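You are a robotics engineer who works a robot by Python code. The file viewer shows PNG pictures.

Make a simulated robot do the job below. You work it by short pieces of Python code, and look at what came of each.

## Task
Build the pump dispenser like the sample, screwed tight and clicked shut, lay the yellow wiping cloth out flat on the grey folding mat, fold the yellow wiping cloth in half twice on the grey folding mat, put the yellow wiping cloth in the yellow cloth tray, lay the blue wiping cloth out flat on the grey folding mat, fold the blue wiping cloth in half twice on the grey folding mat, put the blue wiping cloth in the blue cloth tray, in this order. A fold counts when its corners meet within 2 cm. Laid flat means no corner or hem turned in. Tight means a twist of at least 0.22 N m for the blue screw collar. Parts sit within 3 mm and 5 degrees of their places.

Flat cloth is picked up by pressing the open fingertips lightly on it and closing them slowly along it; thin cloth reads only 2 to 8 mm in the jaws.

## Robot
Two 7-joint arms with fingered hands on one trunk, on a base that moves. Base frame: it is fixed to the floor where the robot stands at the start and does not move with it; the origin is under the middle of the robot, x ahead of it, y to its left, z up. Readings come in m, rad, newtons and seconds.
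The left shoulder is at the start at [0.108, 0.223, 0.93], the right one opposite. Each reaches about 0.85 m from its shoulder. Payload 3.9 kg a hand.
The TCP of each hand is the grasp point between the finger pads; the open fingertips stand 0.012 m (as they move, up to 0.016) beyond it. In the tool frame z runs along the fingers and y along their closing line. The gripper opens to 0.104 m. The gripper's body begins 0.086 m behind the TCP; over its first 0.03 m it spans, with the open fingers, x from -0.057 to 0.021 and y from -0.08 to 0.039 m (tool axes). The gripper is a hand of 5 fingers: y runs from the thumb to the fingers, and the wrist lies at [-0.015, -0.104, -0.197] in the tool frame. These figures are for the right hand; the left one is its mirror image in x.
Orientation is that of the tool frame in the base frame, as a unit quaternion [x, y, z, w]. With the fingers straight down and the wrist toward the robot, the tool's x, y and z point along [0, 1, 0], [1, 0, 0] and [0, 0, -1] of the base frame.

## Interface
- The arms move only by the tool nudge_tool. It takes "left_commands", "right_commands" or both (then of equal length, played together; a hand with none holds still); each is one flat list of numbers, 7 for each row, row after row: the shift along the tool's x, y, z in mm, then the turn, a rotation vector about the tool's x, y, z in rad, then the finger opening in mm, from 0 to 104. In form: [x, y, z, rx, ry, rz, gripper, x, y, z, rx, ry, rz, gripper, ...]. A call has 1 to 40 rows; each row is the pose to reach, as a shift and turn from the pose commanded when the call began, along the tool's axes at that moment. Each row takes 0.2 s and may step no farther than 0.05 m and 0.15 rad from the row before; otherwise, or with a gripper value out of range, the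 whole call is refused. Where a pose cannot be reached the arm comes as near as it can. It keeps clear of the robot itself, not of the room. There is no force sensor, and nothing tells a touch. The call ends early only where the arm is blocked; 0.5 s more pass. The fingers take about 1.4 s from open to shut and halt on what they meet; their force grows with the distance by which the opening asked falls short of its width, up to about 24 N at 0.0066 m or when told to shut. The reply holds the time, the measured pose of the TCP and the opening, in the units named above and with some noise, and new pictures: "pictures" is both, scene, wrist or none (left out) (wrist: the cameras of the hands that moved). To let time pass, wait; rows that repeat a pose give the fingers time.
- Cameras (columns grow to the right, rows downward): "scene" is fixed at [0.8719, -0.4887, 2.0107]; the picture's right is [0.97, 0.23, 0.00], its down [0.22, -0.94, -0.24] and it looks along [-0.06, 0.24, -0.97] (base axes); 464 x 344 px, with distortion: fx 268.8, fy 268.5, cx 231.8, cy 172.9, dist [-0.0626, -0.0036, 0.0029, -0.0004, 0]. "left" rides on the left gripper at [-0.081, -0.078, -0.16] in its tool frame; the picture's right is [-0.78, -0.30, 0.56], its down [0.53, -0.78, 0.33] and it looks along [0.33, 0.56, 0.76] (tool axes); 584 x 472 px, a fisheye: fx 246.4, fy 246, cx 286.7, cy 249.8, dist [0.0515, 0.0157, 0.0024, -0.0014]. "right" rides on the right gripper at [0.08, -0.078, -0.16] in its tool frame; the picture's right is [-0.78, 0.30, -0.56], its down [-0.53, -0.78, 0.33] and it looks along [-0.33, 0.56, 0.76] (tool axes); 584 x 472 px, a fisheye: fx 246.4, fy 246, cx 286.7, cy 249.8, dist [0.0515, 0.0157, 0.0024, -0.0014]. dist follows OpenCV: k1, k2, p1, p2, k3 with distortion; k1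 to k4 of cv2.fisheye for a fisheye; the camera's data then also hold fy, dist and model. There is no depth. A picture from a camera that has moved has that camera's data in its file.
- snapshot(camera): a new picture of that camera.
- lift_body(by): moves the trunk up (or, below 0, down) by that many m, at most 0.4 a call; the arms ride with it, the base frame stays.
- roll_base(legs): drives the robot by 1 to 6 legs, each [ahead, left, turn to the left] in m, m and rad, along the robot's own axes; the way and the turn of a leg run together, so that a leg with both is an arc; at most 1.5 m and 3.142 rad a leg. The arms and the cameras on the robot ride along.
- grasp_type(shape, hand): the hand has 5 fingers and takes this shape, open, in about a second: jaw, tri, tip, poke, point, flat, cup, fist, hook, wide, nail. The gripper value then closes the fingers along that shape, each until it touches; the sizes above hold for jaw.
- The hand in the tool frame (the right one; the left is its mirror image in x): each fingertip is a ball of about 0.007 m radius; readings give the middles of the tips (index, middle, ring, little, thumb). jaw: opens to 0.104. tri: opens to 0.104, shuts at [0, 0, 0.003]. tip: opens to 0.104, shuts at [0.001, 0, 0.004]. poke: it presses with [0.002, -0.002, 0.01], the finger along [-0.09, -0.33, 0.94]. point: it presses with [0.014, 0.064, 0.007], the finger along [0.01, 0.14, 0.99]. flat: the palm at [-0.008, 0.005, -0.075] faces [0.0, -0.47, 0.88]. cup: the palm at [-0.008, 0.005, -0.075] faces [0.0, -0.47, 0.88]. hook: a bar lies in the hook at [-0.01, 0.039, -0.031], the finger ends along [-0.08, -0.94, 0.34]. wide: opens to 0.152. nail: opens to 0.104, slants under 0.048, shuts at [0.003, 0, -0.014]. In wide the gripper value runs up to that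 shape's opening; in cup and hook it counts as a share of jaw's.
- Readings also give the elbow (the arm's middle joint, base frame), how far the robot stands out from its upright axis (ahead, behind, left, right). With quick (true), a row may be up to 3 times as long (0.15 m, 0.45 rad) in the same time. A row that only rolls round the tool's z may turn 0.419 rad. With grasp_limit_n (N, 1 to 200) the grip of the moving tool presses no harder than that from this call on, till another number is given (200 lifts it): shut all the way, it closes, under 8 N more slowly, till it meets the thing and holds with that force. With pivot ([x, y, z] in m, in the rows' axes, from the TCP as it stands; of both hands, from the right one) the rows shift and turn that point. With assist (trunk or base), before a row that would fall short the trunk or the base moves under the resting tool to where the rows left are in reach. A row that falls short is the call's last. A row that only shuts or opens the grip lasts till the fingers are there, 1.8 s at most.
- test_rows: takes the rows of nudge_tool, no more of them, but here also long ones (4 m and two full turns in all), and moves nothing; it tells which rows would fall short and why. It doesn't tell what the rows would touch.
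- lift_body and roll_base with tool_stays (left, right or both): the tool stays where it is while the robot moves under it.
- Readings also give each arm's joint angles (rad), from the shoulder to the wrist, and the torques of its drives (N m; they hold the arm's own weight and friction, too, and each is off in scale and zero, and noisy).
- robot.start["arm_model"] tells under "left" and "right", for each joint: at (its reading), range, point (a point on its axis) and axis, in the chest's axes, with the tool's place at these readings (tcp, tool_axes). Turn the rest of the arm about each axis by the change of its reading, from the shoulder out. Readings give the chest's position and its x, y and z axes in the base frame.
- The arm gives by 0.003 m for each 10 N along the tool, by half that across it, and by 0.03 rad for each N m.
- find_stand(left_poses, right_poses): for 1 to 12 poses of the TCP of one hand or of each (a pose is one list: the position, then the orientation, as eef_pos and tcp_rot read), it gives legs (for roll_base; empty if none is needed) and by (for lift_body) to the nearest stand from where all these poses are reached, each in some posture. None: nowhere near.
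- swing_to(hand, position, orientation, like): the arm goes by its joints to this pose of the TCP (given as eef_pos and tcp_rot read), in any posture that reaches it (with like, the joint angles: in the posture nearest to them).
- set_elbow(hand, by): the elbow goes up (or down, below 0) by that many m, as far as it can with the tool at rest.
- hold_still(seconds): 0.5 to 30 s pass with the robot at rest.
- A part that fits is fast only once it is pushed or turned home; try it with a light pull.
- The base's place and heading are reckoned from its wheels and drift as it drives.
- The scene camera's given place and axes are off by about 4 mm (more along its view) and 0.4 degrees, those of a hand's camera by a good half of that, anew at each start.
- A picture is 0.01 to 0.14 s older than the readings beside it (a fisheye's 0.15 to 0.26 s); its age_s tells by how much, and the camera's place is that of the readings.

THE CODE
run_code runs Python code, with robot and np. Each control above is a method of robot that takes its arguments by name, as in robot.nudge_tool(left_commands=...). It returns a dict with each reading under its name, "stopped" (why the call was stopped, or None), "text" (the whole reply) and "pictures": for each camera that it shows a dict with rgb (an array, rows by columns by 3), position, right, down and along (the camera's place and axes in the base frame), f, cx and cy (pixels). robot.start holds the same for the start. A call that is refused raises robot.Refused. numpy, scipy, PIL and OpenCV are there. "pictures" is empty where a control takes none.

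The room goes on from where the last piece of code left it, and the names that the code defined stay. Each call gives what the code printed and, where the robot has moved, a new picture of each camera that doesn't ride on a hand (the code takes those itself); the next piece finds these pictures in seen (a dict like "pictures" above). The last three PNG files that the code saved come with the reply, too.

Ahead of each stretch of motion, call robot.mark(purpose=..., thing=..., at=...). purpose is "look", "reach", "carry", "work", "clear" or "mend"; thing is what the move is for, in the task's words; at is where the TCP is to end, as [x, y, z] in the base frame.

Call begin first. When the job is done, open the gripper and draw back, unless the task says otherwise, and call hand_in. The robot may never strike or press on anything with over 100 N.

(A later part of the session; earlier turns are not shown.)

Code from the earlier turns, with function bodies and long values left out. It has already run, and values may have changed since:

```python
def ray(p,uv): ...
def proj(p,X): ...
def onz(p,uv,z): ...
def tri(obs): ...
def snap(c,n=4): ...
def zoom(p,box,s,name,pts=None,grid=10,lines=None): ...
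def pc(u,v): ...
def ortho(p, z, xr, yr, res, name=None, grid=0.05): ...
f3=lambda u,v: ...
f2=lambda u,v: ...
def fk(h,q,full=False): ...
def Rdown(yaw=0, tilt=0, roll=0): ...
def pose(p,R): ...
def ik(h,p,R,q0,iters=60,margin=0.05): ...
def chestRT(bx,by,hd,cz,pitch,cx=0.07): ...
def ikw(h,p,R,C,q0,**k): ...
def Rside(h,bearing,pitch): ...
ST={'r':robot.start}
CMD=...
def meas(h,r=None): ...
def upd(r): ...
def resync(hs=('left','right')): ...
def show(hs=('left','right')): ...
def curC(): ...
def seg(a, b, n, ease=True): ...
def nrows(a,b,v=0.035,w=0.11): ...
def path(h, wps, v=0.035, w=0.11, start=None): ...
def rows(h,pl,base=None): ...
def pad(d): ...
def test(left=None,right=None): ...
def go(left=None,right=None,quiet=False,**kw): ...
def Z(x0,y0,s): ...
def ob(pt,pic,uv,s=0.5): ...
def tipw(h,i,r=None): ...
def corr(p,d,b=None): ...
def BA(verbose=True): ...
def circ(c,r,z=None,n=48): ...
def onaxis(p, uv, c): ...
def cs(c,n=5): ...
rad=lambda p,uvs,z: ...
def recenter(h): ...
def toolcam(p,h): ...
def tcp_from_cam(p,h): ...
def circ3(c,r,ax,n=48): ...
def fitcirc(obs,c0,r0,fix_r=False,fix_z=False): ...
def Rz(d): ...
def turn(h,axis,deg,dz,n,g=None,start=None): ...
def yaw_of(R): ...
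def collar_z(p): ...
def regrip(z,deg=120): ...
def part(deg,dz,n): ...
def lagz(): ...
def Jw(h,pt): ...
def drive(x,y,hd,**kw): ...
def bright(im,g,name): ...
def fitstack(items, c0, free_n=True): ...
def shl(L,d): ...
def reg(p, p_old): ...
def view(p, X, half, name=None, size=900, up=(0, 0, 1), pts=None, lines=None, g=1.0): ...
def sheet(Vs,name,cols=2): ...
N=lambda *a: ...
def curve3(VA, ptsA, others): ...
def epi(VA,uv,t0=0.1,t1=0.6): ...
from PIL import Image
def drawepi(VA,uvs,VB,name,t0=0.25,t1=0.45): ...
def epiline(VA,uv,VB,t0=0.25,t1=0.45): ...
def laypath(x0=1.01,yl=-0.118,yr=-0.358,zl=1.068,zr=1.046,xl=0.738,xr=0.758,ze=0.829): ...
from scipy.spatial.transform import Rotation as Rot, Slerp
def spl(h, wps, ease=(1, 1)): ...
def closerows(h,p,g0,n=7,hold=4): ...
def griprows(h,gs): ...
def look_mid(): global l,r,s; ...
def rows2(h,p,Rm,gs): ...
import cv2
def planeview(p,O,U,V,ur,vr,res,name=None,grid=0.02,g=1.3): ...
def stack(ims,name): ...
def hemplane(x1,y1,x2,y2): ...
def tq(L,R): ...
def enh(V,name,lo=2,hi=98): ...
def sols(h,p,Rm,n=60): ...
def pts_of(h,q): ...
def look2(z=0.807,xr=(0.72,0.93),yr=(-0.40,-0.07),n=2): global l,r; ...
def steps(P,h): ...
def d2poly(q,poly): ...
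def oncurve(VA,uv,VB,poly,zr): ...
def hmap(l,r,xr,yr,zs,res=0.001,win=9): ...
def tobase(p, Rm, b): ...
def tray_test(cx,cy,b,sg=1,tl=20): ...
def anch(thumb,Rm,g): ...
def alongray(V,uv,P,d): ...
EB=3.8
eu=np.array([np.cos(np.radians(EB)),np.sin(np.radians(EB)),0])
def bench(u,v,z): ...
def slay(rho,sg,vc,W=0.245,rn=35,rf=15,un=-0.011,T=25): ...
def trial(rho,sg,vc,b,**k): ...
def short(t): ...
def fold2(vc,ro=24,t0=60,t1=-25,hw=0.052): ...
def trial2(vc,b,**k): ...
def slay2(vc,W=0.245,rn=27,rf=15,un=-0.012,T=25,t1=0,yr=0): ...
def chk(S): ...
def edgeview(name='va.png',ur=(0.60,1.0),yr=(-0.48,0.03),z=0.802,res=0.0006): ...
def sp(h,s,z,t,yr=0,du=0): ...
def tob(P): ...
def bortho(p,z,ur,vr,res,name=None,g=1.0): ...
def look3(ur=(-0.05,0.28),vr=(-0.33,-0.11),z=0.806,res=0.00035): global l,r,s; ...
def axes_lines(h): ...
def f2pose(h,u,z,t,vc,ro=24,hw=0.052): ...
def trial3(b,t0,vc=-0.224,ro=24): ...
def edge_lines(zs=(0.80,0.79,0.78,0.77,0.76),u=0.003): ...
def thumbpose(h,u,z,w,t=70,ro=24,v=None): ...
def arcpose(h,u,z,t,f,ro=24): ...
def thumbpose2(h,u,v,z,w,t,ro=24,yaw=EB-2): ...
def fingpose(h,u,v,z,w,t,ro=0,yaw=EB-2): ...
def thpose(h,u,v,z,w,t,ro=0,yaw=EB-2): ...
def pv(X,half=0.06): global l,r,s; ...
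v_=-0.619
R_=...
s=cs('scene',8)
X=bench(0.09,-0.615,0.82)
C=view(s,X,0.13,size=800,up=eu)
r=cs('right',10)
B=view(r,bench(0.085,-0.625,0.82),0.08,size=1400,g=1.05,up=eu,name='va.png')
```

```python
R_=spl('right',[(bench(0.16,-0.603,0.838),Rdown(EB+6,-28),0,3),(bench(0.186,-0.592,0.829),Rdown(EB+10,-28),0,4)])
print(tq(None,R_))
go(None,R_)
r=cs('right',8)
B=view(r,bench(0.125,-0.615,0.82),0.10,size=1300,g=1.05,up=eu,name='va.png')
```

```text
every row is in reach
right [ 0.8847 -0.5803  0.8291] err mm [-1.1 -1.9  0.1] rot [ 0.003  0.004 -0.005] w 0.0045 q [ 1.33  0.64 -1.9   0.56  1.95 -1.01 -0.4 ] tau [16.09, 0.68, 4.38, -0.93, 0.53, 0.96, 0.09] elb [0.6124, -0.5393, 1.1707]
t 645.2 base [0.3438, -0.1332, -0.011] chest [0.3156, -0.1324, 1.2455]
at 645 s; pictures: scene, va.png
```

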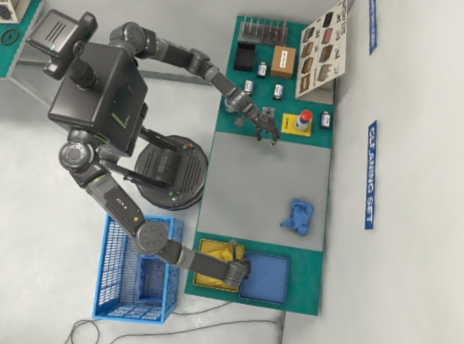

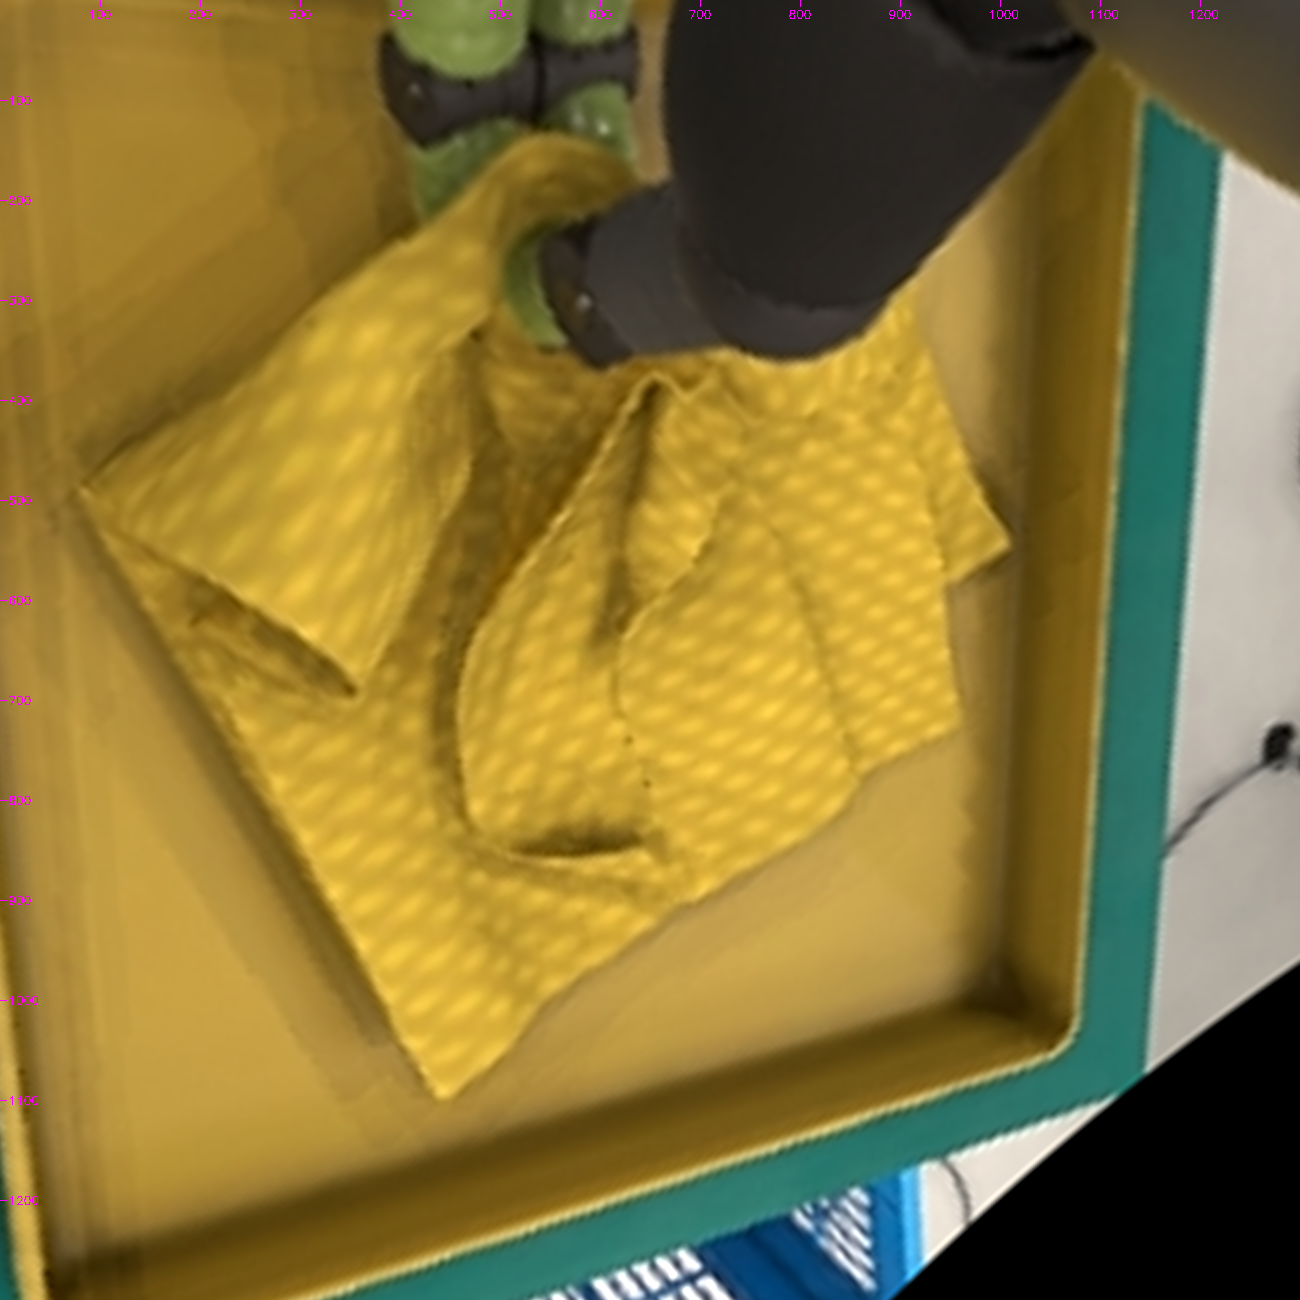

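```python
v_=-0.612
R_=spl('right',[(bench(0.187,v_,0.828),Rdown(EB+2,-24),0,3),(*thpose('right',0.179,v_,0.826,12,-5,0,EB),3),(*thpose('right',0.184,v_,0.822,22,18,0,EB),4),(*thpose('right',0.199,v_,0.821,22,24,0,EB),2),(*thpose('right',0.199,v_,0.845,20,24,0,EB),2),(*thpose('right',0.19,-0.67,0.885,8,10,0,EB),4)])
for p,R,g in R_: print(np.round(tob(p+R@[0,g/2000+0.007,0.004]),3),np.round(tob(p+R@[0,g/2000+0.021,-0.015]),3),np.round(tob(p+R@[0,-g/2000-0.007,0.003]),3))
print(steps(R_,'right'),tq(None,R_))
```

```text
[ 0.19  -0.598  0.822] [ 0.211 -0.595  0.833] [ 0.178 -0.6    0.829]
[ 0.191 -0.607  0.822] [ 0.212 -0.605  0.833] [ 0.179 -0.608  0.829]
[ 0.192 -0.612  0.821] [ 0.212 -0.611  0.833] [ 0.179 -0.612  0.828]
[ 0.196 -0.612  0.822] [ 0.215 -0.611  0.835] [ 0.179 -0.612  0.828]
[ 0.2   -0.611  0.822] [ 0.218 -0.611  0.838] [ 0.179 -0.611  0.828]
[ 0.205 -0.611  0.824] [ 0.221 -0.611  0.841] [ 0.179 -0.611  0.827]
[ 0.208 -0.61   0.826] [ 0.222 -0.61   0.845] [ 0.18  -0.61   0.826]
[ 0.211 -0.61   0.828] [ 0.223 -0.61   0.848] [ 0.181 -0.61   0.825]
[ 0.215 -0.61   0.831] [ 0.224 -0.61   0.852] [ 0.182 -0.61   0.824]
[ 0.219 -0.611  0.833] [ 0.226 -0.611  0.856] [ 0.184 -0.611  0.823]
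[ 0.226 -0.611  0.834] [ 0.233 -0.611  0.857] [ 0.192 -0.611  0.822]
[ 0.232 -0.611  0.836] [ 0.237 -0.611  0.859] [ 0.199 -0.611  0.822]
[ 0.232 -0.611  0.845] [ 0.237 -0.611  0.868] [ 0.199 -0.611  0.832]
[ 0.231 -0.611  0.859] [ 0.236 -0.611  0.882] [ 0.199 -0.611  0.846]
[ 0.227 -0.618  0.868] [ 0.234 -0.618  0.891] [ 0.198 -0.618  0.858]
[ 0.222 -0.636  0.878] [ 0.23  -0.636  0.9  ] [ 0.195 -0.636  0.87 ]
[ 0.216 -0.655  0.885] [ 0.225 -0.655  0.907] [ 0.192 -0.655  0.88 ]
[ 0.212 -0.669  0.889] [ 0.222 -0.669  0.91 ] [ 0.19  -0.669  0.886]
(np.float64(0.02176577668542458), 0.11114263685054822) every row is in reach
at 645 s; pictures: scene
```

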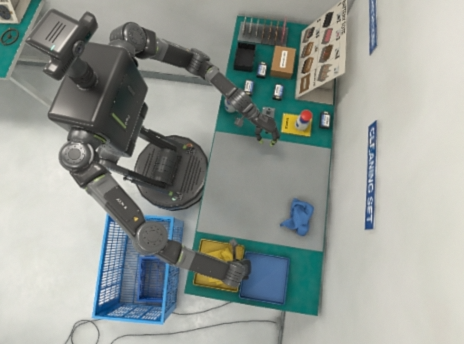

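```python
go(None,R_)
r=cs('right',8);rT=r;s=cs('scene',6)
B=view(r,bench(0.125,-0.615,0.81),0.105,size=1300,g=1.05,up=eu,name='va.png');print(tob(r['position']))
```

```text
right [ 0.905  -0.6562  0.8923] err mm [-0.3 -2.4  1.4] rot [ 0.006  0.005 -0.005] w 0.0084 q [ 1.73  1.01 -2.55  1.13  0.08  0.16  1.9 ] tau [14.47, -0.92, 5.37, -2.37, 0.28, -0.38, 0.06] elb [0.5339, -0.6276, 1.2558]
t 649.9 base [0.3439, -0.1332, -0.011] chest [0.3162, -0.1338, 1.2431]
[ 0.0954 -0.5881  1.0385]
at 650 s; pictures: scene, va.png
```

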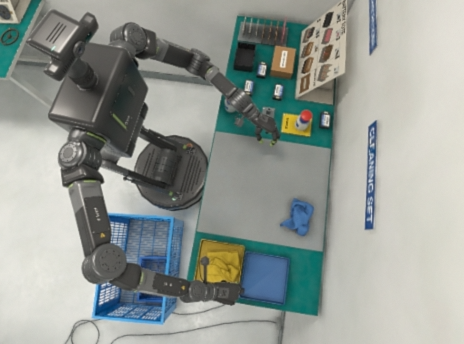

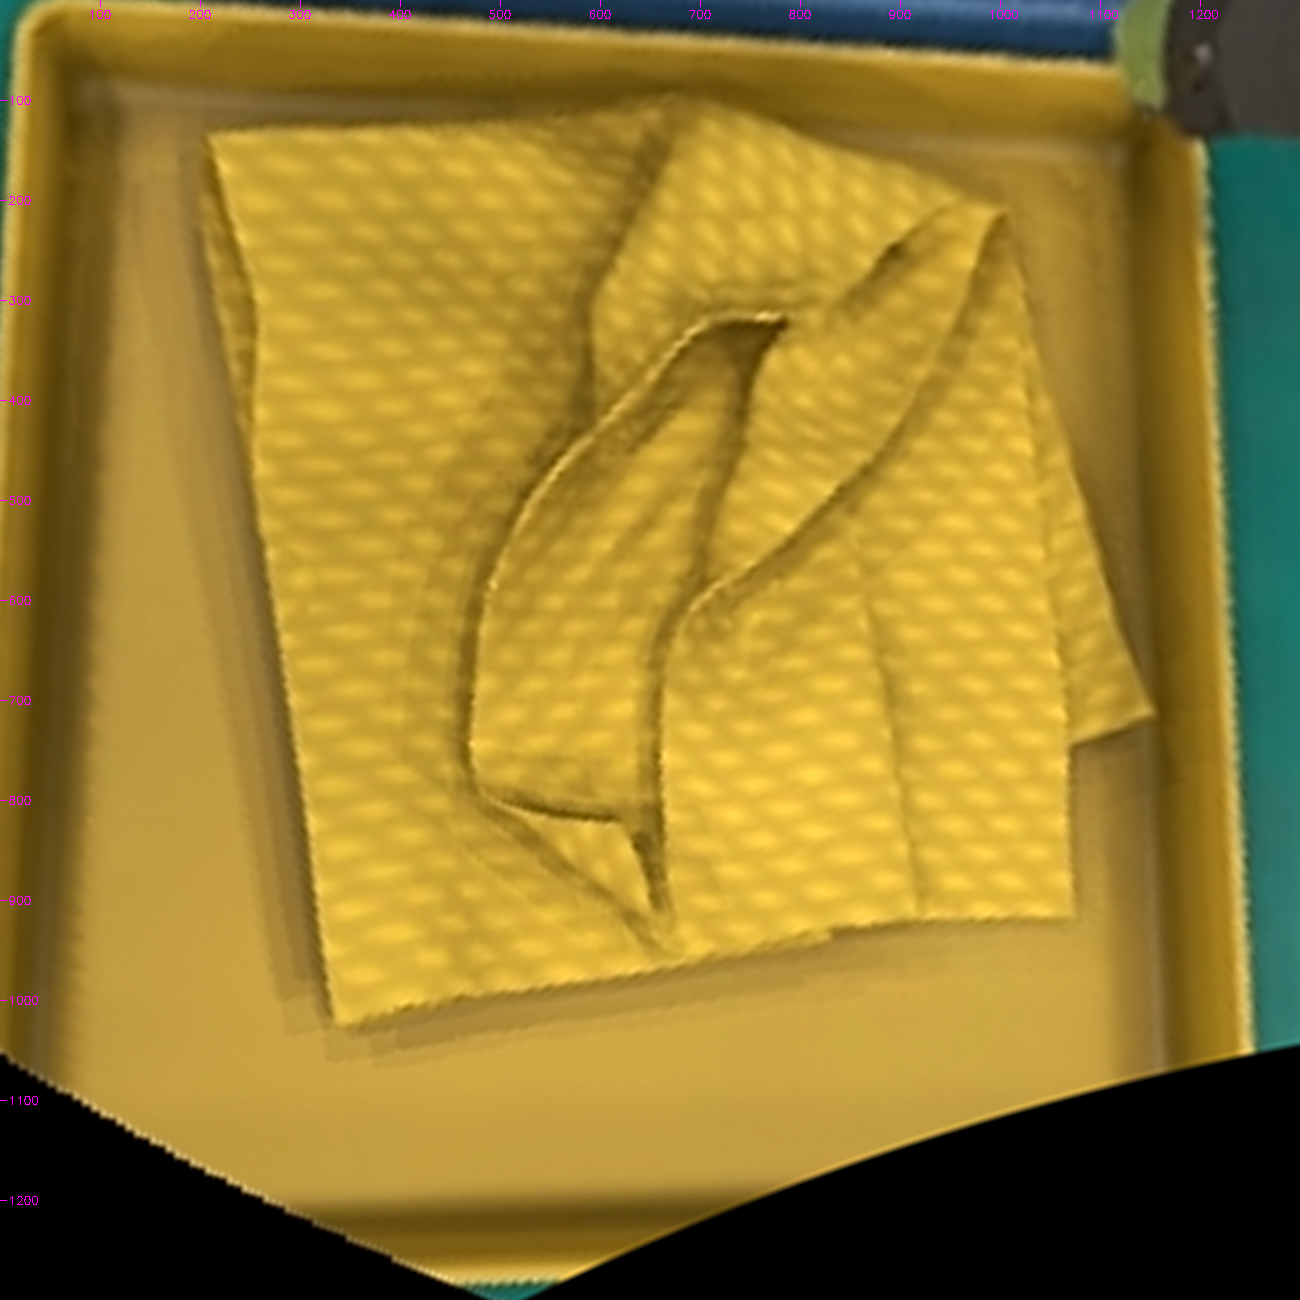

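```python
R_=spl('right',[(bench(0.14,-0.60,0.875),Rdown(EB+6,3),30,4),(bench(0.112,-0.568,0.845),Rdown(EB+8,0),34,3)])
go(None,R_)
r=cs('right',8)
V1=view(r,bench(0.125,-0.62,0.815),0.085,size=900,g=1.1);V2=view(rT,bench(0.125,-0.62,0.815),0.085,size=900,g=1.05,up=eu);sheet([V1,V2],'va.png')
```

```text
right [ 0.8402 -0.5924  0.8743] err mm [ 29.8 -33.1  29.3] rot [ 0.019 -0.046 -0.03 ] w 0.0299 q [ 1.84  1.11 -2.58  1.45 -1.17  0.14  3.01] tau [11.93, -2.5, 6.5, -1.66, 0.1, -0.69, 0.11] elb [0.5025, -0.6433, 1.2694]
t 651.5 base [0.3439, -0.1332, -0.011] chest [0.3159, -0.1337, 1.2431]
at 652 s; pictures: scene, va.png
```

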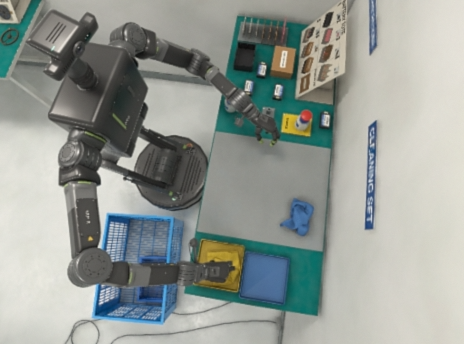

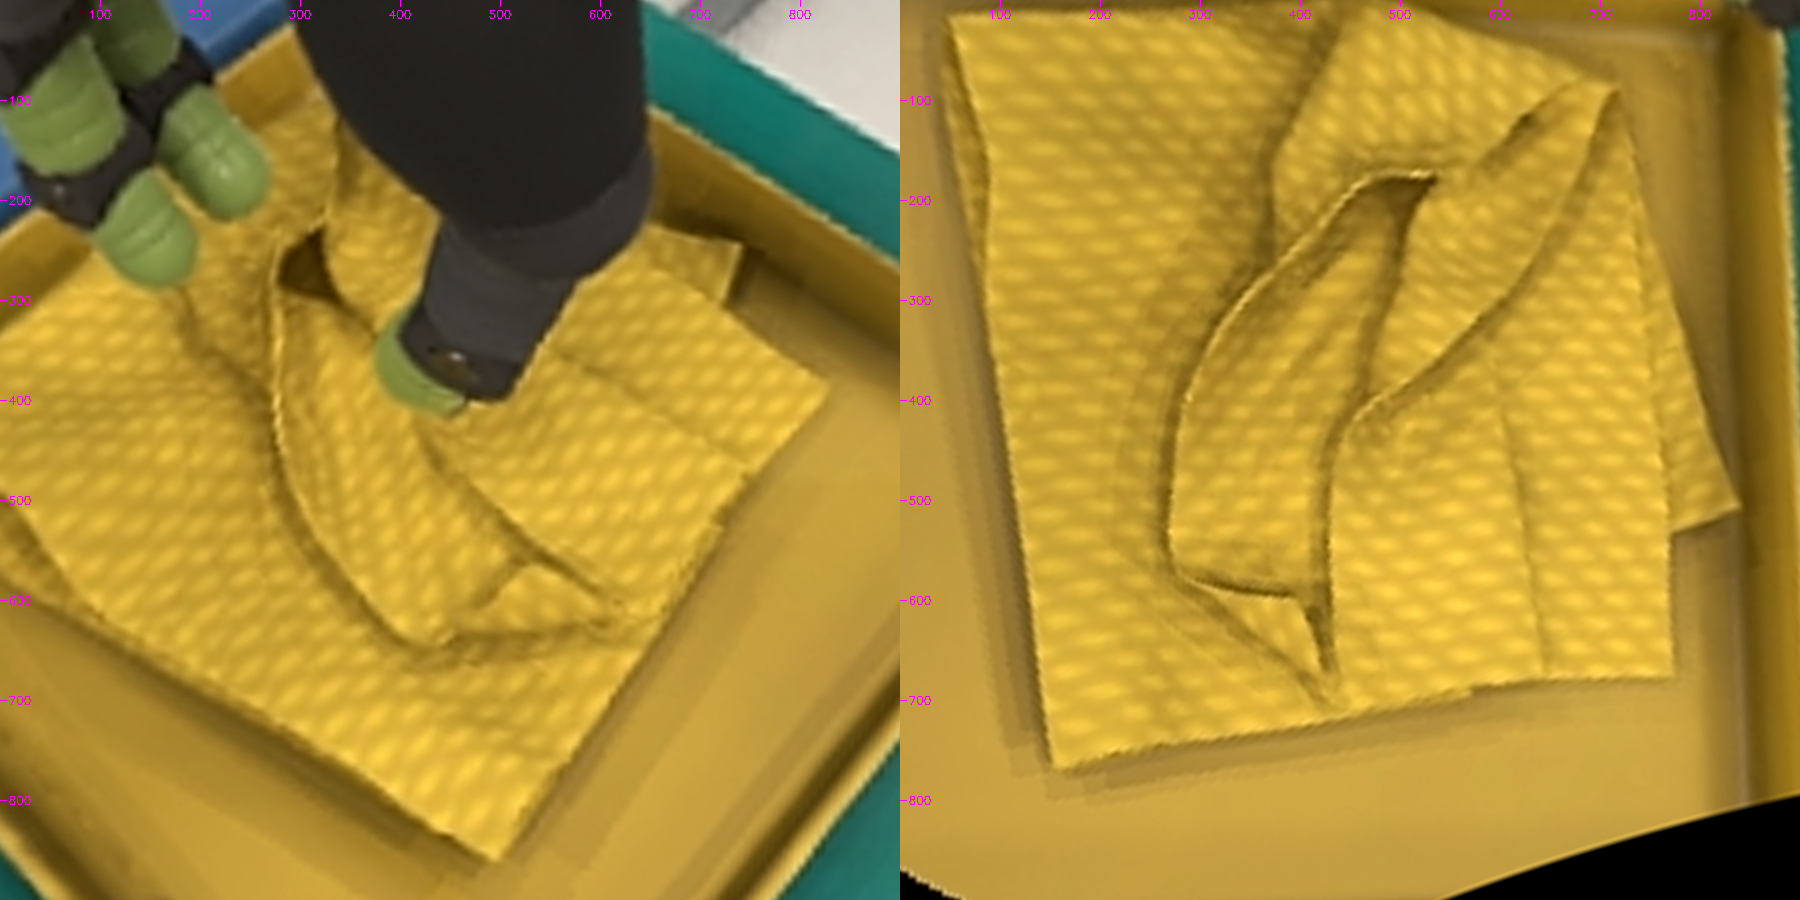

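```python
print(ST['r']['text'][:600]);resync();show()
for nm,a,b in (('C1',(425,645),(272,572)),('C2',(625,612),(430,690)),('beta peak',(322,232),(535,178)),('pleat',(530,565),(405,595)),('C3',(828,380),(772,678)),('C4',(742,243),(840,505)),('crease end',(495,860),(153,770)),('fold2',(752,475),(645,678)),('fold1',(722,527),(570,692))):
    X=tri([(V1,a),(V2,b)]);print(nm,np.round(tob(X[0]),4),np.round(X[1],1).tolist())
print([j['range'] for j in robot.start['arm_model']['right']['joints']] if 'joints' in robot.start['arm_model']['right'] else robot.start['arm_model']['right'])
```

```text
clock: 651.5
left_eef_pos: [0.9147, -0.056, 0.9207]
left_tcp_rot: [0.692, 0.685, -0.07, 0.218]
left_width: 0.0296
left_shape: tri
left_fingertips: [[-0.0082, 0.0217, 0.004], [0.0089, 0.0218, 0.0041], [0.0249, -0.0071, -0.0556], [0.0362, -0.0078, -0.0625], [0.0005, -0.0226, 0.0028]]
left_joint angles: [0.593, 0.435, -0.686, 1.669, 0.386, -0.963, 0.894]
left_joint torques: [13.5, 1.78, 4.85, 5.56, -0.38, 1.06, 0.1]
left_elbow: [0.5399, 0.2125, 1.002]
right_eef_pos: [0.8402, -0.5924, 0.8743]
right_tcp_rot: [0.642, 0.766, 0.022, 0.012]
right_width: 0.0299
right_shape: tri
right_fingertips: [[0.008
left [ 0.9147 -0.056   0.9207] err mm [0. 0. 0.] rot [0. 0. 0.] w 0.0296 q [ 0.59  0.44 -0.69  1.67  0.39 -0.96  0.89] tau [13.5, 1.78, 4.85, 5.56, -0.38, 1.06, 0.1] elb [0.5399, 0.2125, 1.002]
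right [ 0.8402 -0.5924  0.8743] err mm [0. 0. 0.] rot [0. 0. 0.] w 0.0299 q [ 1.84  1.11 -2.58  1.45 -1.17  0.14  3.01] tau [11.93, -2.5, 6.5, -1.66, 0.1, -0.69, 0.11] elb [0.5025, -0.6433, 1.2694]
t 651.5 base [0.3439, -0.1332, -0.011] chest [0.3159, -0.1337, 1.2431]
C1 [ 0.1015 -0.5875  0.8179] [[-2.9, -0.1], [1.9, 2.1]]
C2 [ 0.0802 -0.6164  0.816 ] [[-2.4, 0.1], [1.5, 1.7]]
beta peak [ 0.1761 -0.636   0.8216] [[-4.2, -0.4], [2.8, 3.5]]
pleat [ 0.0977 -0.6113  0.818 ] [[-0.5, 0.0], [0.3, 0.4]]
C3 [ 0.082  -0.6834  0.8121] [[0.6, -0.1], [-0.4, -0.4]]
C4 [ 0.1157 -0.7004  0.8098] [[-1.7, 0.2], [1.3, 1.3]]
crease end [ 0.0678 -0.5681  0.8233] [[-2.3, -0.0], [1.4, 1.6]]
fold2 [ 0.0817 -0.6604  0.8043] [[0.0, -0.0], [-0.0, -0.0]]
fold1 [ 0.0789 -0.6445  0.8091] [[-3.6, 0.2], [2.4, 2.7]]
{'at': [2.48954, 1.02224, -1.04214, 1.9518, -1.43082, 2.01202, -2.19213], 'range': [[-1.15192, 2.96706], [-0.40143, 2.56563], [-2.56563, 2.56563], [0.03491, 2.51327], [-2.86234, 2.86234], [-2.00713, 2.00713], [-3.00197, 3.00197]], 'point': [[0.0376, -0.1531, 0.0001], [0.0376, -0.2226, 0.0001], [0.0685, -0.3064, 0.041], [0.1417, -0.4931, 0.1541], [0.1405, -0.4344, 0.2336], [0.1249, -0.2831, 0.372], [0.1712, -0.2831, 0.3424]], 'axis': [[-0.0002, -1.0, 0.0005], [0.7963, -0.0004, -0.6049], [0.3153, -0.8531, 0.4156], [-0.948, -0.2627, 0.1798], [-0.0762, 0.7356, 0.6731], [-0.4383, 0.5816, -0.6853], [0.8424, -0.0001, -0.5388]], 'slides': [False, False, False, False, False, False, False], 'tcp': [0.2915, -0.2681, 0.2235], 'tool_axes': [[-0.0002, 1.0, -0.0005], [0.9373, 0.0004, 0.3485], [0.3485, -0.0004, -0.9373]]}
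at 652 s; pictures: none, as the robot has not moved
```

```python
from scipy.optimize import least_squares
print([k_ for k_ in ST['r'] if 'chest' in k_],[ST['r'][k_] for k_ in ST['r'] if 'chest' in k_])
def chestT():
    r_=ST['r'];ks=[k_ for k_ in r_ if 'chest' in k_]
    pos=np.array(r_[ks[0]],float);ax=np.array(r_[ks[1]],float).reshape(3,3).T
    return pos,ax
def fk(h,q,T=None):
    m=robot.start['arm_model'][h];A=np.eye(3);b=np.zeros(3);pts=[]
    for i in range(7):
        ax=np.array(m['axis'][i]);ax=ax/np.linalg.norm(ax);pt=np.array(m['point'][i]);Ri=Rot.from_rotvec(ax*(q[i]-m['at'][i])).as_matrix()
        pts.append(A@pt+b);b=b+A@(pt-Ri@pt);A=A@Ri
    cp,cR=T or chestT()
    return cp+cR@(A@np.array(m['tcp'])+b),cR@A@np.array(m['tool_axes']).T,[cp+cR@x for x in pts]
def qof(h): return np.array(ST['r'][h+'_joint angles'])
def ik(h,p,R,q0,T=None,wt=0.01):
    rg=np.array(robot.start['arm_model'][h]['range']);q0=np.clip(q0,rg[:,0]+0.02,rg[:,1]-0.02)
    def f(q):
        a,b,_=fk(h,q,T);return np.r_[(a-p)*5,Rot.from_matrix(R.T@b).as_rotvec(),wt*(q-q0)]
    o=least_squares(f,q0,bounds=(rg[:,0]+0.01,rg[:,1]-0.01));return o.x,np.linalg.norm(o.fun[:6])
p,R,pts=fk('right',qof('right'));print(p,meas('right')[0],Rot.from_matrix(R.T@meas('right')[1]).magnitude(),pts[3])
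for yw,t in ((-50,25),(-70,25),(-70,15),(-35,30)):
    for (u,v,z) in ((0.124,-0.691,0.88),(0.09,-0.695,0.815),(0.09,-0.60,0.815),(0.16,-0.62,0.82)):
        p,R,_=thpose('right',u,v,z,30,t,0,yw);q,e=ik('right',p,R,np.array([1.2,0.9,-1.8,1.45,0,-0.7,2.3]));print(yw,t,(u,v,z),q.round(2),round(e,4))
```

```text
['chest position', 'chest axes'] [[0.3159, -0.1337, 1.2431], [[0.9999, -0.0097, -0.0064], [0.0097, 1.0, 0.0015], [0.0064, -0.0015, 1.0]]]
[ 0.8383 -0.5927  0.8754] [ 0.8402 -0.5924  0.8743] 0.0018726580115539604 [ 0.5019 -0.6473  1.2671]
-50 25 (0.124, -0.691, 0.88) [ 1.27  1.19 -1.87  1.57  0.17 -1.1   2.01] 0.0001
-50 25 (0.09, -0.695, 0.815) [ 1.13  1.16 -1.91  1.52  0.04 -1.07  2.21] 0.0001
-50 25 (0.09, -0.6, 0.815) [ 1.12  1.06 -1.91  1.7   0.06 -1.35  2.23] 0.0001
-50 25 (0.16, -0.62, 0.82) [ 1.17  0.93 -1.88  1.43  0.15 -1.2   2.13] 0.0001
-70 25 (0.124, -0.691, 0.88) [ 1.26  1.04 -1.82  1.46  0.36 -1.41  2.09] 0.0001
-70 25 (0.09, -0.695, 0.815) [ 1.13  1.03 -1.86  1.42  0.29 -1.35  2.24] 0.0001
-70 25 (0.09, -0.6, 0.815) [ 1.12  0.92 -1.84  1.57  0.31 -1.61  2.31] 0.0001
-70 25 (0.16, -0.62, 0.82) [ 1.15  0.79 -1.8   1.27  0.36 -1.46  2.18] 0.0001
-70 15 (0.124, -0.691, 0.88) [ 1.3   1.08 -1.79  1.42  0.55 -1.29  1.96] 0.0001
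-70 15 (0.09, -0.695, 0.815) [ 1.18  1.07 -1.84  1.4   0.47 -1.21  2.11] 0.0001
-70 15 (0.09, -0.6, 0.815) [ 1.17  0.98 -1.84  1.58  0.46 -1.46  2.24] 0.0001
-70 15 (0.16, -0.62, 0.82) [ 1.19  0.84 -1.78  1.26  0.52 -1.34  2.08] 0.0001
-35 30 (0.124, -0.691, 0.88) [ 1.22  1.28 -1.88  1.61 -0.14 -0.88  2.09] 0.0001
-35 30 (0.09, -0.695, 0.815) [ 1.06  1.23 -1.92  1.52 -0.32 -0.91  2.33] 0.0001
-35 30 (0.09, -0.6, 0.815) [ 1.07  1.14 -1.94  1.73 -0.25 -1.19  2.25] 0.0001
-35 30 (0.16, -0.62, 0.82) [ 1.13  1.02 -1.91  1.49 -0.15 -1.03  2.19] 0.0001
at 652 s; pictures: none, as the robot has not moved
```

```python
YT=-55
pT,RT,_=thpose('right',0.124,-0.690,0.865,30,25,0,YT)
R_=spl('right',[(pT+[0,0.03,0.02],Rdown(-25,15),30,5),(pT,RT,30,5)])
test(None,R_)
qT,e=ik('right',pT,RT,np.array([1.27,1.19,-1.87,1.57,0.17,-1.1,2.01]))
for a in np.linspace(0,1,8): print(np.round(tob(fk('right',qof('right')*(1-a)+qT*a)[0]),3))
```

```text
right hand would fall short: row 1, 2, 3, 4, 5, 6, 7, 8, 9, 10 (row 1: joint 3, 7 at its end (1 is at the shoulder); short by 0.009 m and 0.122 rad; another posture of the arm reaches the last pose; with assist the robot looks for a place from which the rows are in reach)
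right fingertips at the last pose, as now bent (base frame): [[0.861, -0.708, 0.884], [0.849, -0.718, 0.884], [0.805, -0.685, 0.925], [0.793, -0.688, 0.931], [0.83, -0.679, 0.866]]
[ 0.138 -0.603  0.875]
[ 0.176 -0.581  0.892]
[ 0.206 -0.578  0.911]
[ 0.225 -0.594  0.925]
[ 0.228 -0.621  0.929]
[ 0.214 -0.654  0.921]
[ 0.182 -0.685  0.903]
[ 0.134 -0.704  0.878]
at 652 s; pictures: scene
```

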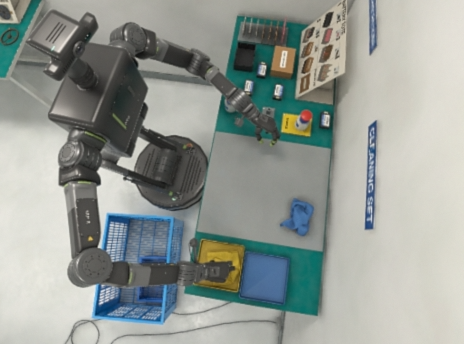

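```python
rr=upd(robot.swing_to(hand='right',position=pT.tolist(),orientation=Rot.from_matrix(RT).as_quat().tolist(),like=qT.tolist()));print(rr['stopped']);resync(['right']);show(['right'])
CMD['right'][2]=30
r=cs('right',8)
V1=view(r,bench(0.12,-0.66,0.815),0.07,size=900,g=1.1);V2=view(rT,bench(0.12,-0.66,0.815),0.07,size=900,g=1.05,up=eu);sheet([V1,V2],'va.png');print(tob(r['position']),tob(tipw('right',4)))
```

```text
None
right [ 0.8417 -0.6947  0.8784] err mm [0. 0. 0.] rot [0. 0. 0.] w 0.0298 q [ 1.2   1.14 -1.81  1.54  0.19 -1.18  2.04] tau [12.33, 4.86, 6.28, 0.15, -0.72, -0.37, 0.07] elb [0.4887, -0.6449, 1.1802]
t 654.0 base [0.3439, -0.1332, -0.011] chest [0.3158, -0.1335, 1.2427]
[ 0.1322 -0.5433  0.9903] [ 0.123  -0.6885  0.8658]
at 654 s; pictures: scene, va.png
```

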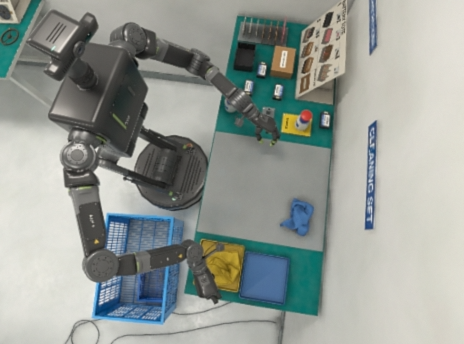

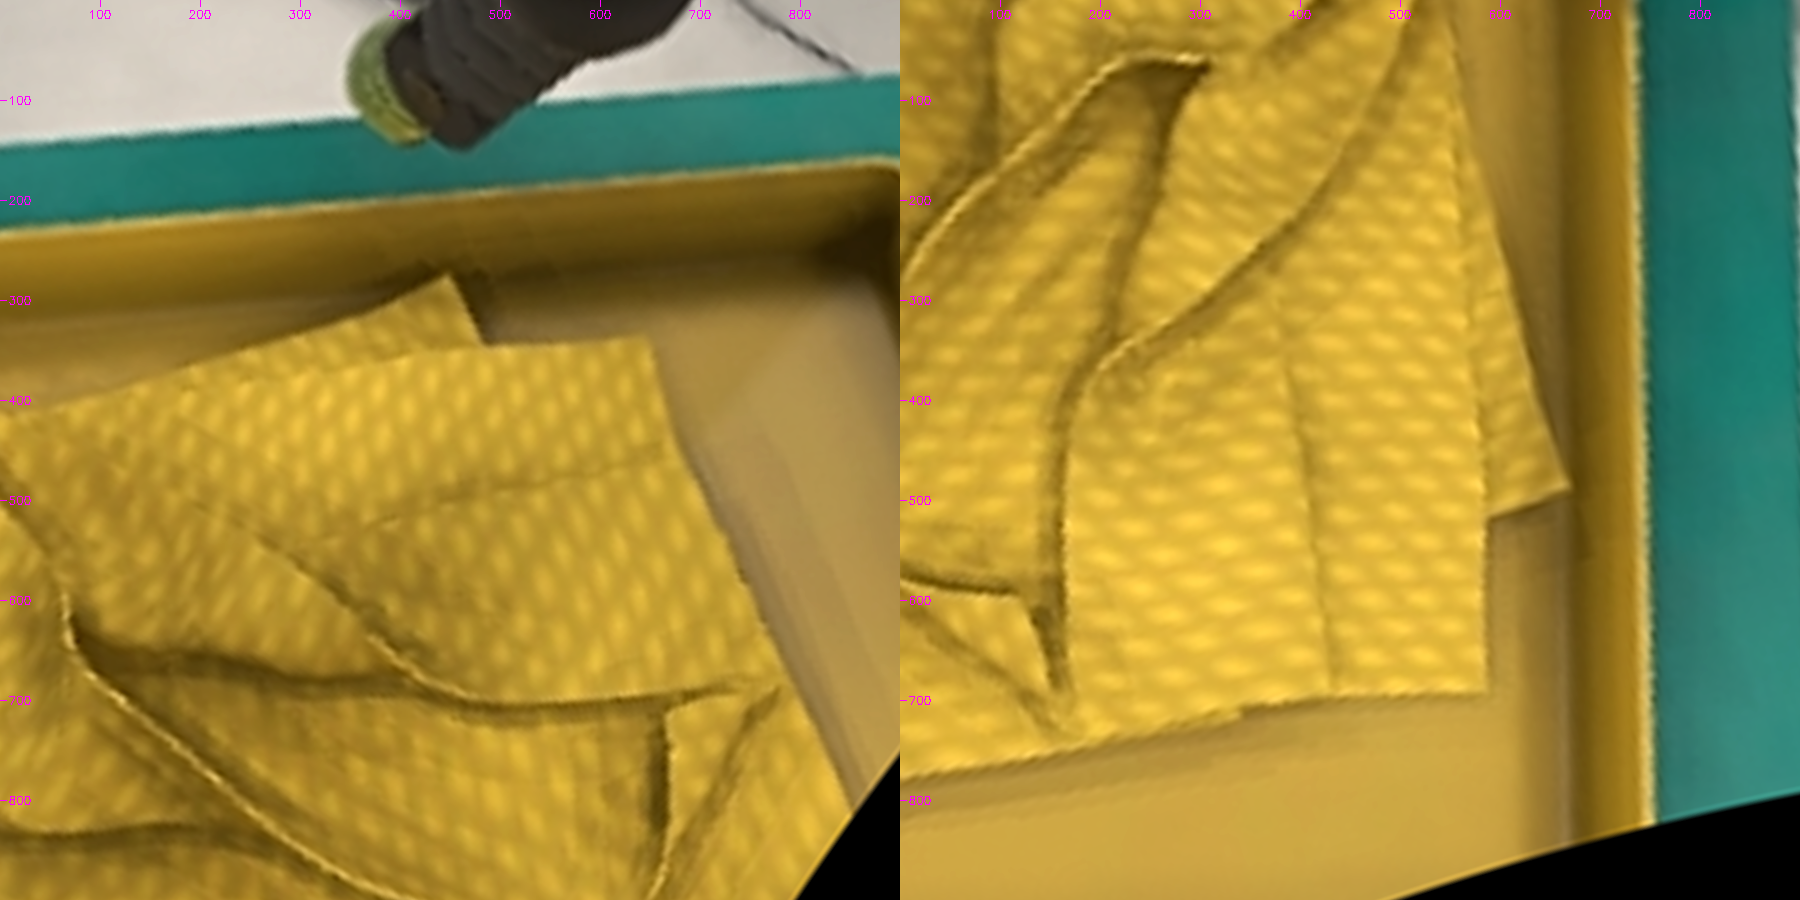

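```python
def enh(V,clip=4.0):
    lab=cv2.cvtColor(V['rgb'],cv2.COLOR_RGB2LAB);L=lab[...,0].astype(np.float32)
    lo,hi=np.percentile(L,(2,99.5));V=dict(V);V['rgb']=np.repeat(np.clip((L-lo)/(hi-lo)*255,0,255).astype(np.uint8)[...,None],3,2);return V
r=cs('right',14);rL=r
V1=view(r,bench(0.125,-0.63,0.815),0.075,size=940,g=1.0,up=eu);V2=view(rT,bench(0.125,-0.63,0.815),0.075,size=940,g=1.0,up=eu);sheet([enh(V1),enh(V2)],'va.png')
```

```text
at 654 s; pictures: va.png
```

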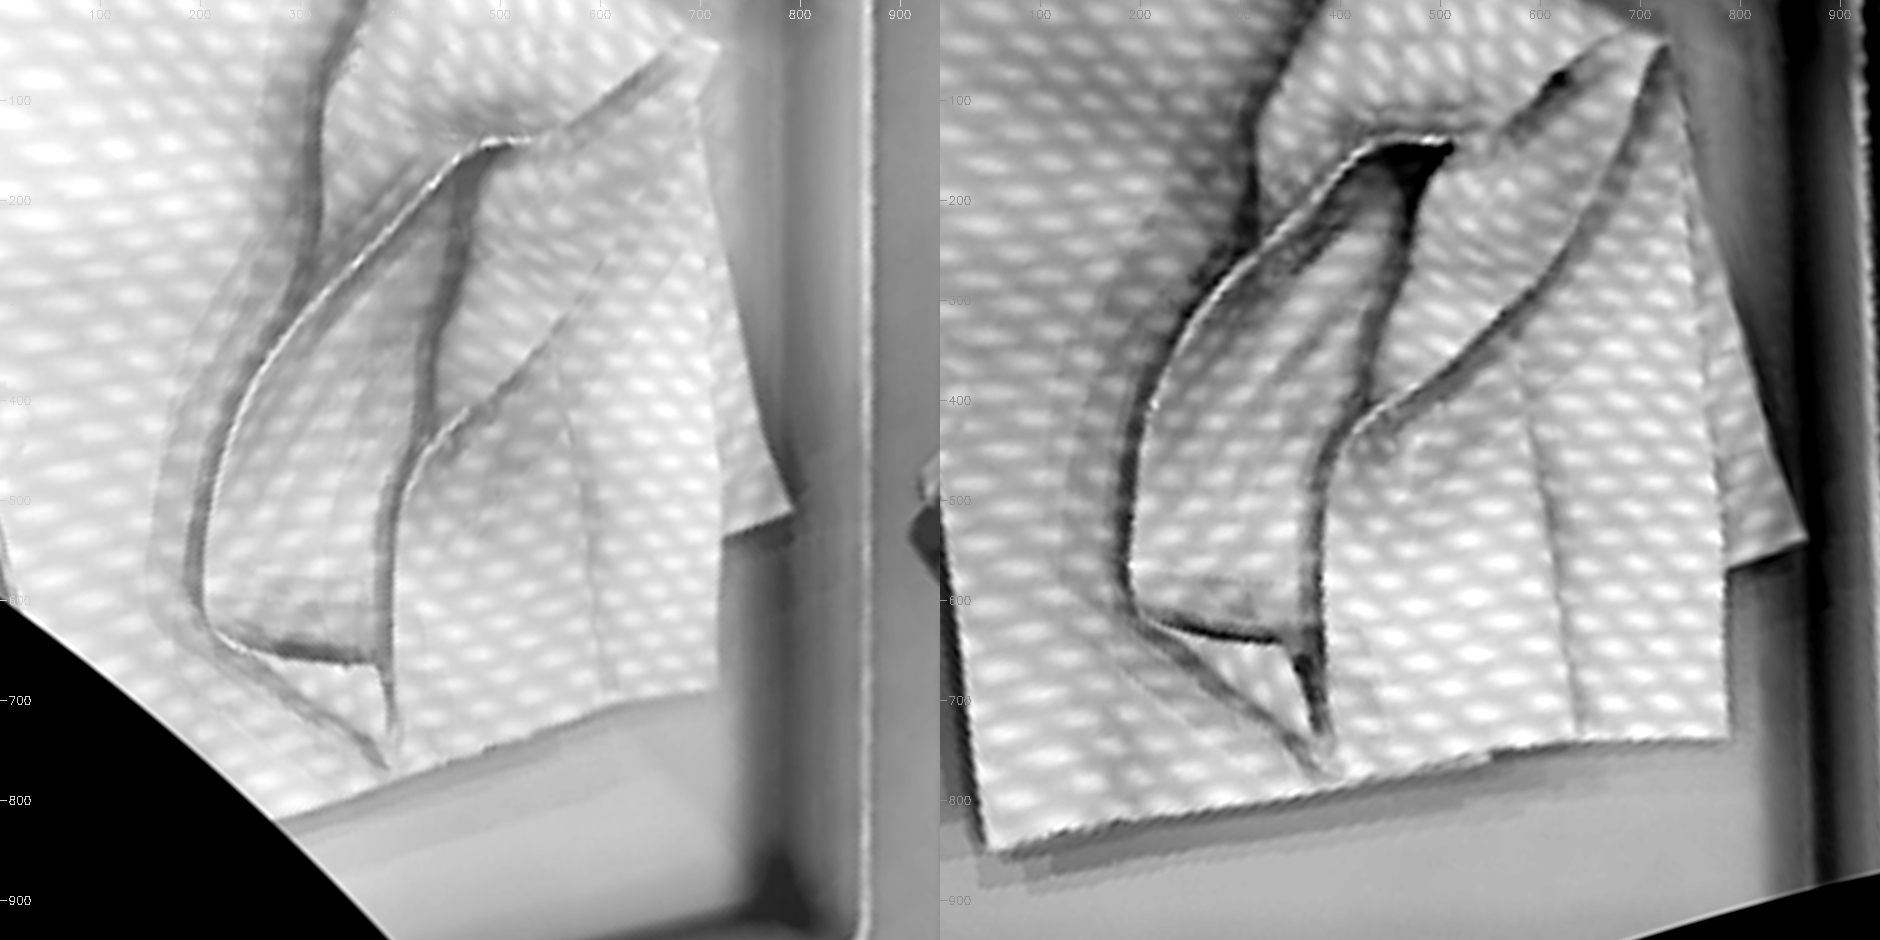

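```python
def th(u,v,z,w=30,t=28,yw=None): return thpose('right',u,v,z,w,t,0,YT if yw is None else yw)
def chain(h,segs):
    sv=CMD[h];out=[]
    for W in segs:
        out+=spl(h,W);CMD[h]=out[-1]
    CMD[h]=sv;return out
def tlook(X=None,half=0.085):
    global r
    r=cs('right',8);X=bench(0.12,-0.635,0.812) if X is None else X
    V=view(r,X,half,size=900,g=1.05,up=eu);o=bortho(r,0.81,(0.04,0.22),(-0.715,-0.535),0.0002)
    Image.fromarray(np.hstack([V['rgb'],cv2.resize(o,(900,900))])).save('va.png');print('thumb',tob(tipw('right',4)).round(4),'cam',tob(r['position']).round(3));return V
R_=chain('right',[[(*th(0.123,-0.689,0.825),3),(*th(0.123,-0.689,0.808),3)],[(*th(0.123,-0.689,0.808),1),(*th(0.094,-0.688,0.808),6)]])
print(tq(None,R_));go(None,R_);V=tlook()
```

```text
every row is in reach
right [ 0.812  -0.6919  0.8263] err mm [1.3 1.6 4.3] rot [-0.001 -0.005 -0.   ] w 0.0309 q [ 1.04  1.11 -1.81  1.5   0.02 -1.22  2.23] tau [7.39, 6.34, 3.29, 0.99, 0.41, -0.02, -0.17] elb [0.4885, -0.6422, 1.1547]
t 657.0 base [0.3439, -0.1332, -0.011] chest [0.3158, -0.1328, 1.2432]
thumb [ 0.0948 -0.6851  0.8129] cam [ 0.099 -0.534  0.931]
at 657 s; pictures: scene, va.png
```

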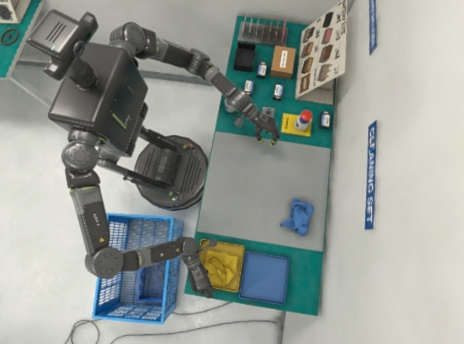

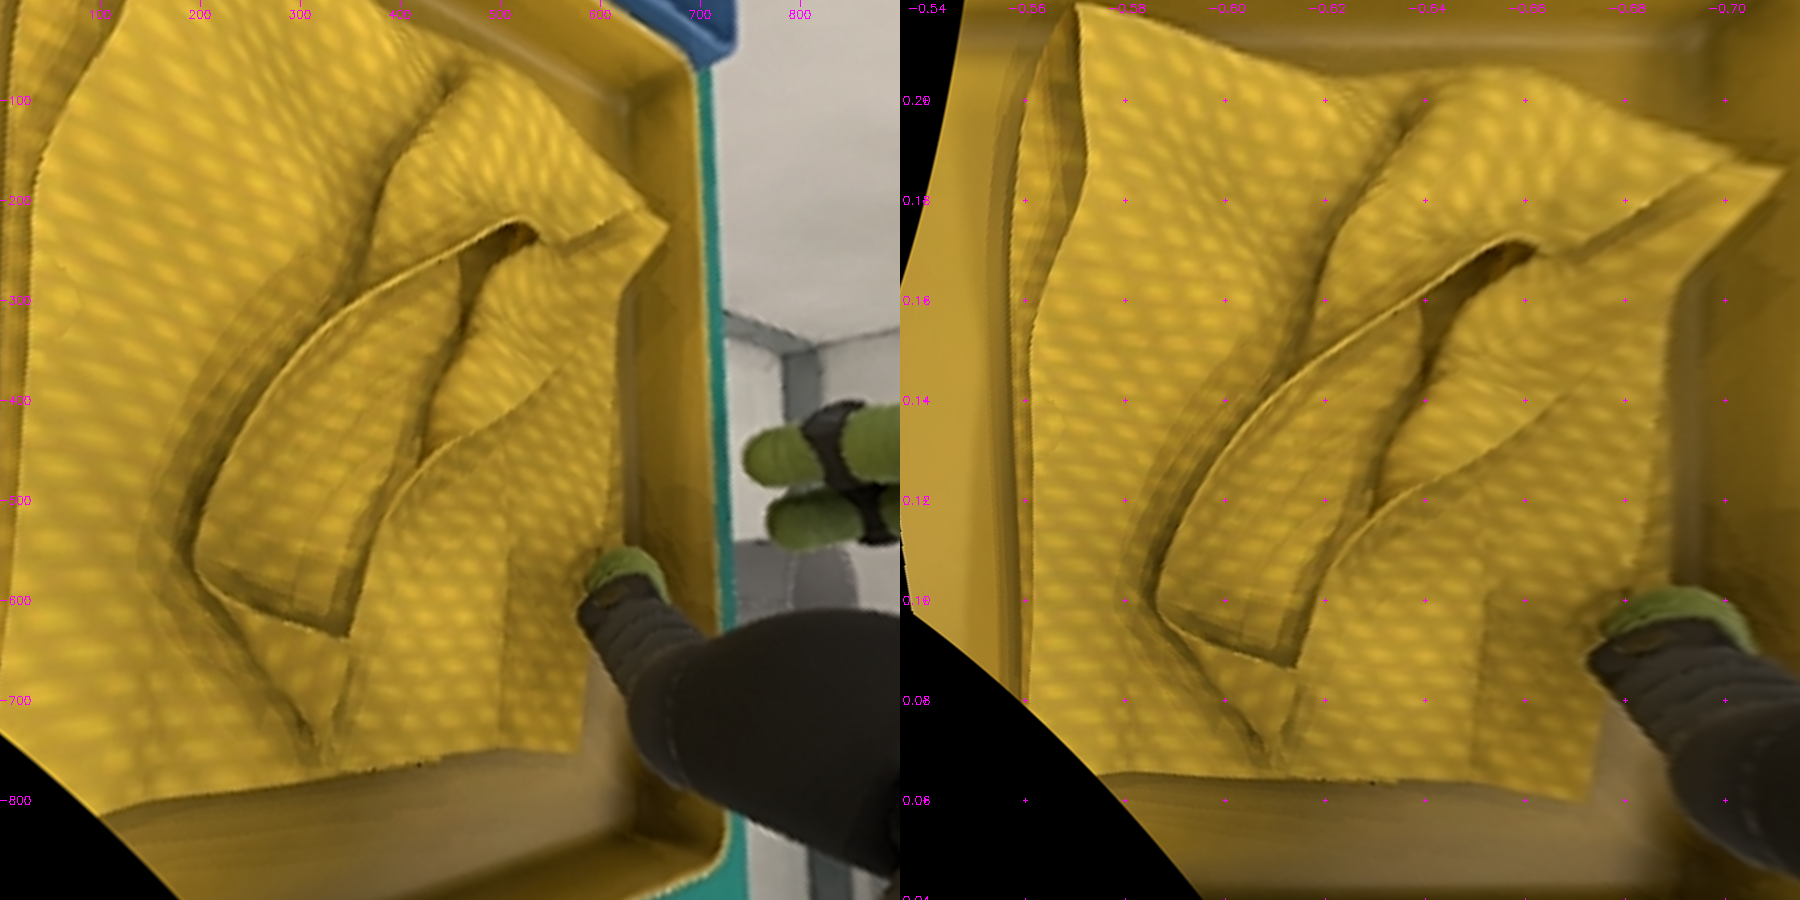

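```python
R_=spl('right',[(*th(0.094,-0.686,0.828),2),(*th(0.070,-0.660,0.834),3)])
print(tq(None,R_));go(None,R_);V=tlook();rA=r
```

```text
every row is in reach
right [ 0.784  -0.6644  0.8491] err mm [-0.9  2.8  1.1] rot [-0.003  0.001  0.   ] w 0.0298 q [ 1.04  1.18 -1.79  1.71  0.02 -1.35  2.21] tau [10.17, 6.54, 6.09, 0.64, -0.69, -0.54, 0.02] elb [0.47, -0.6535, 1.1661]
t 658.7 base [0.3439, -0.1332, -0.011] chest [0.316, -0.1335, 1.2435]
thumb [ 0.0689 -0.6539  0.8354] cam [ 0.075 -0.506  0.953]
at 659 s; pictures: scene, va.png
```

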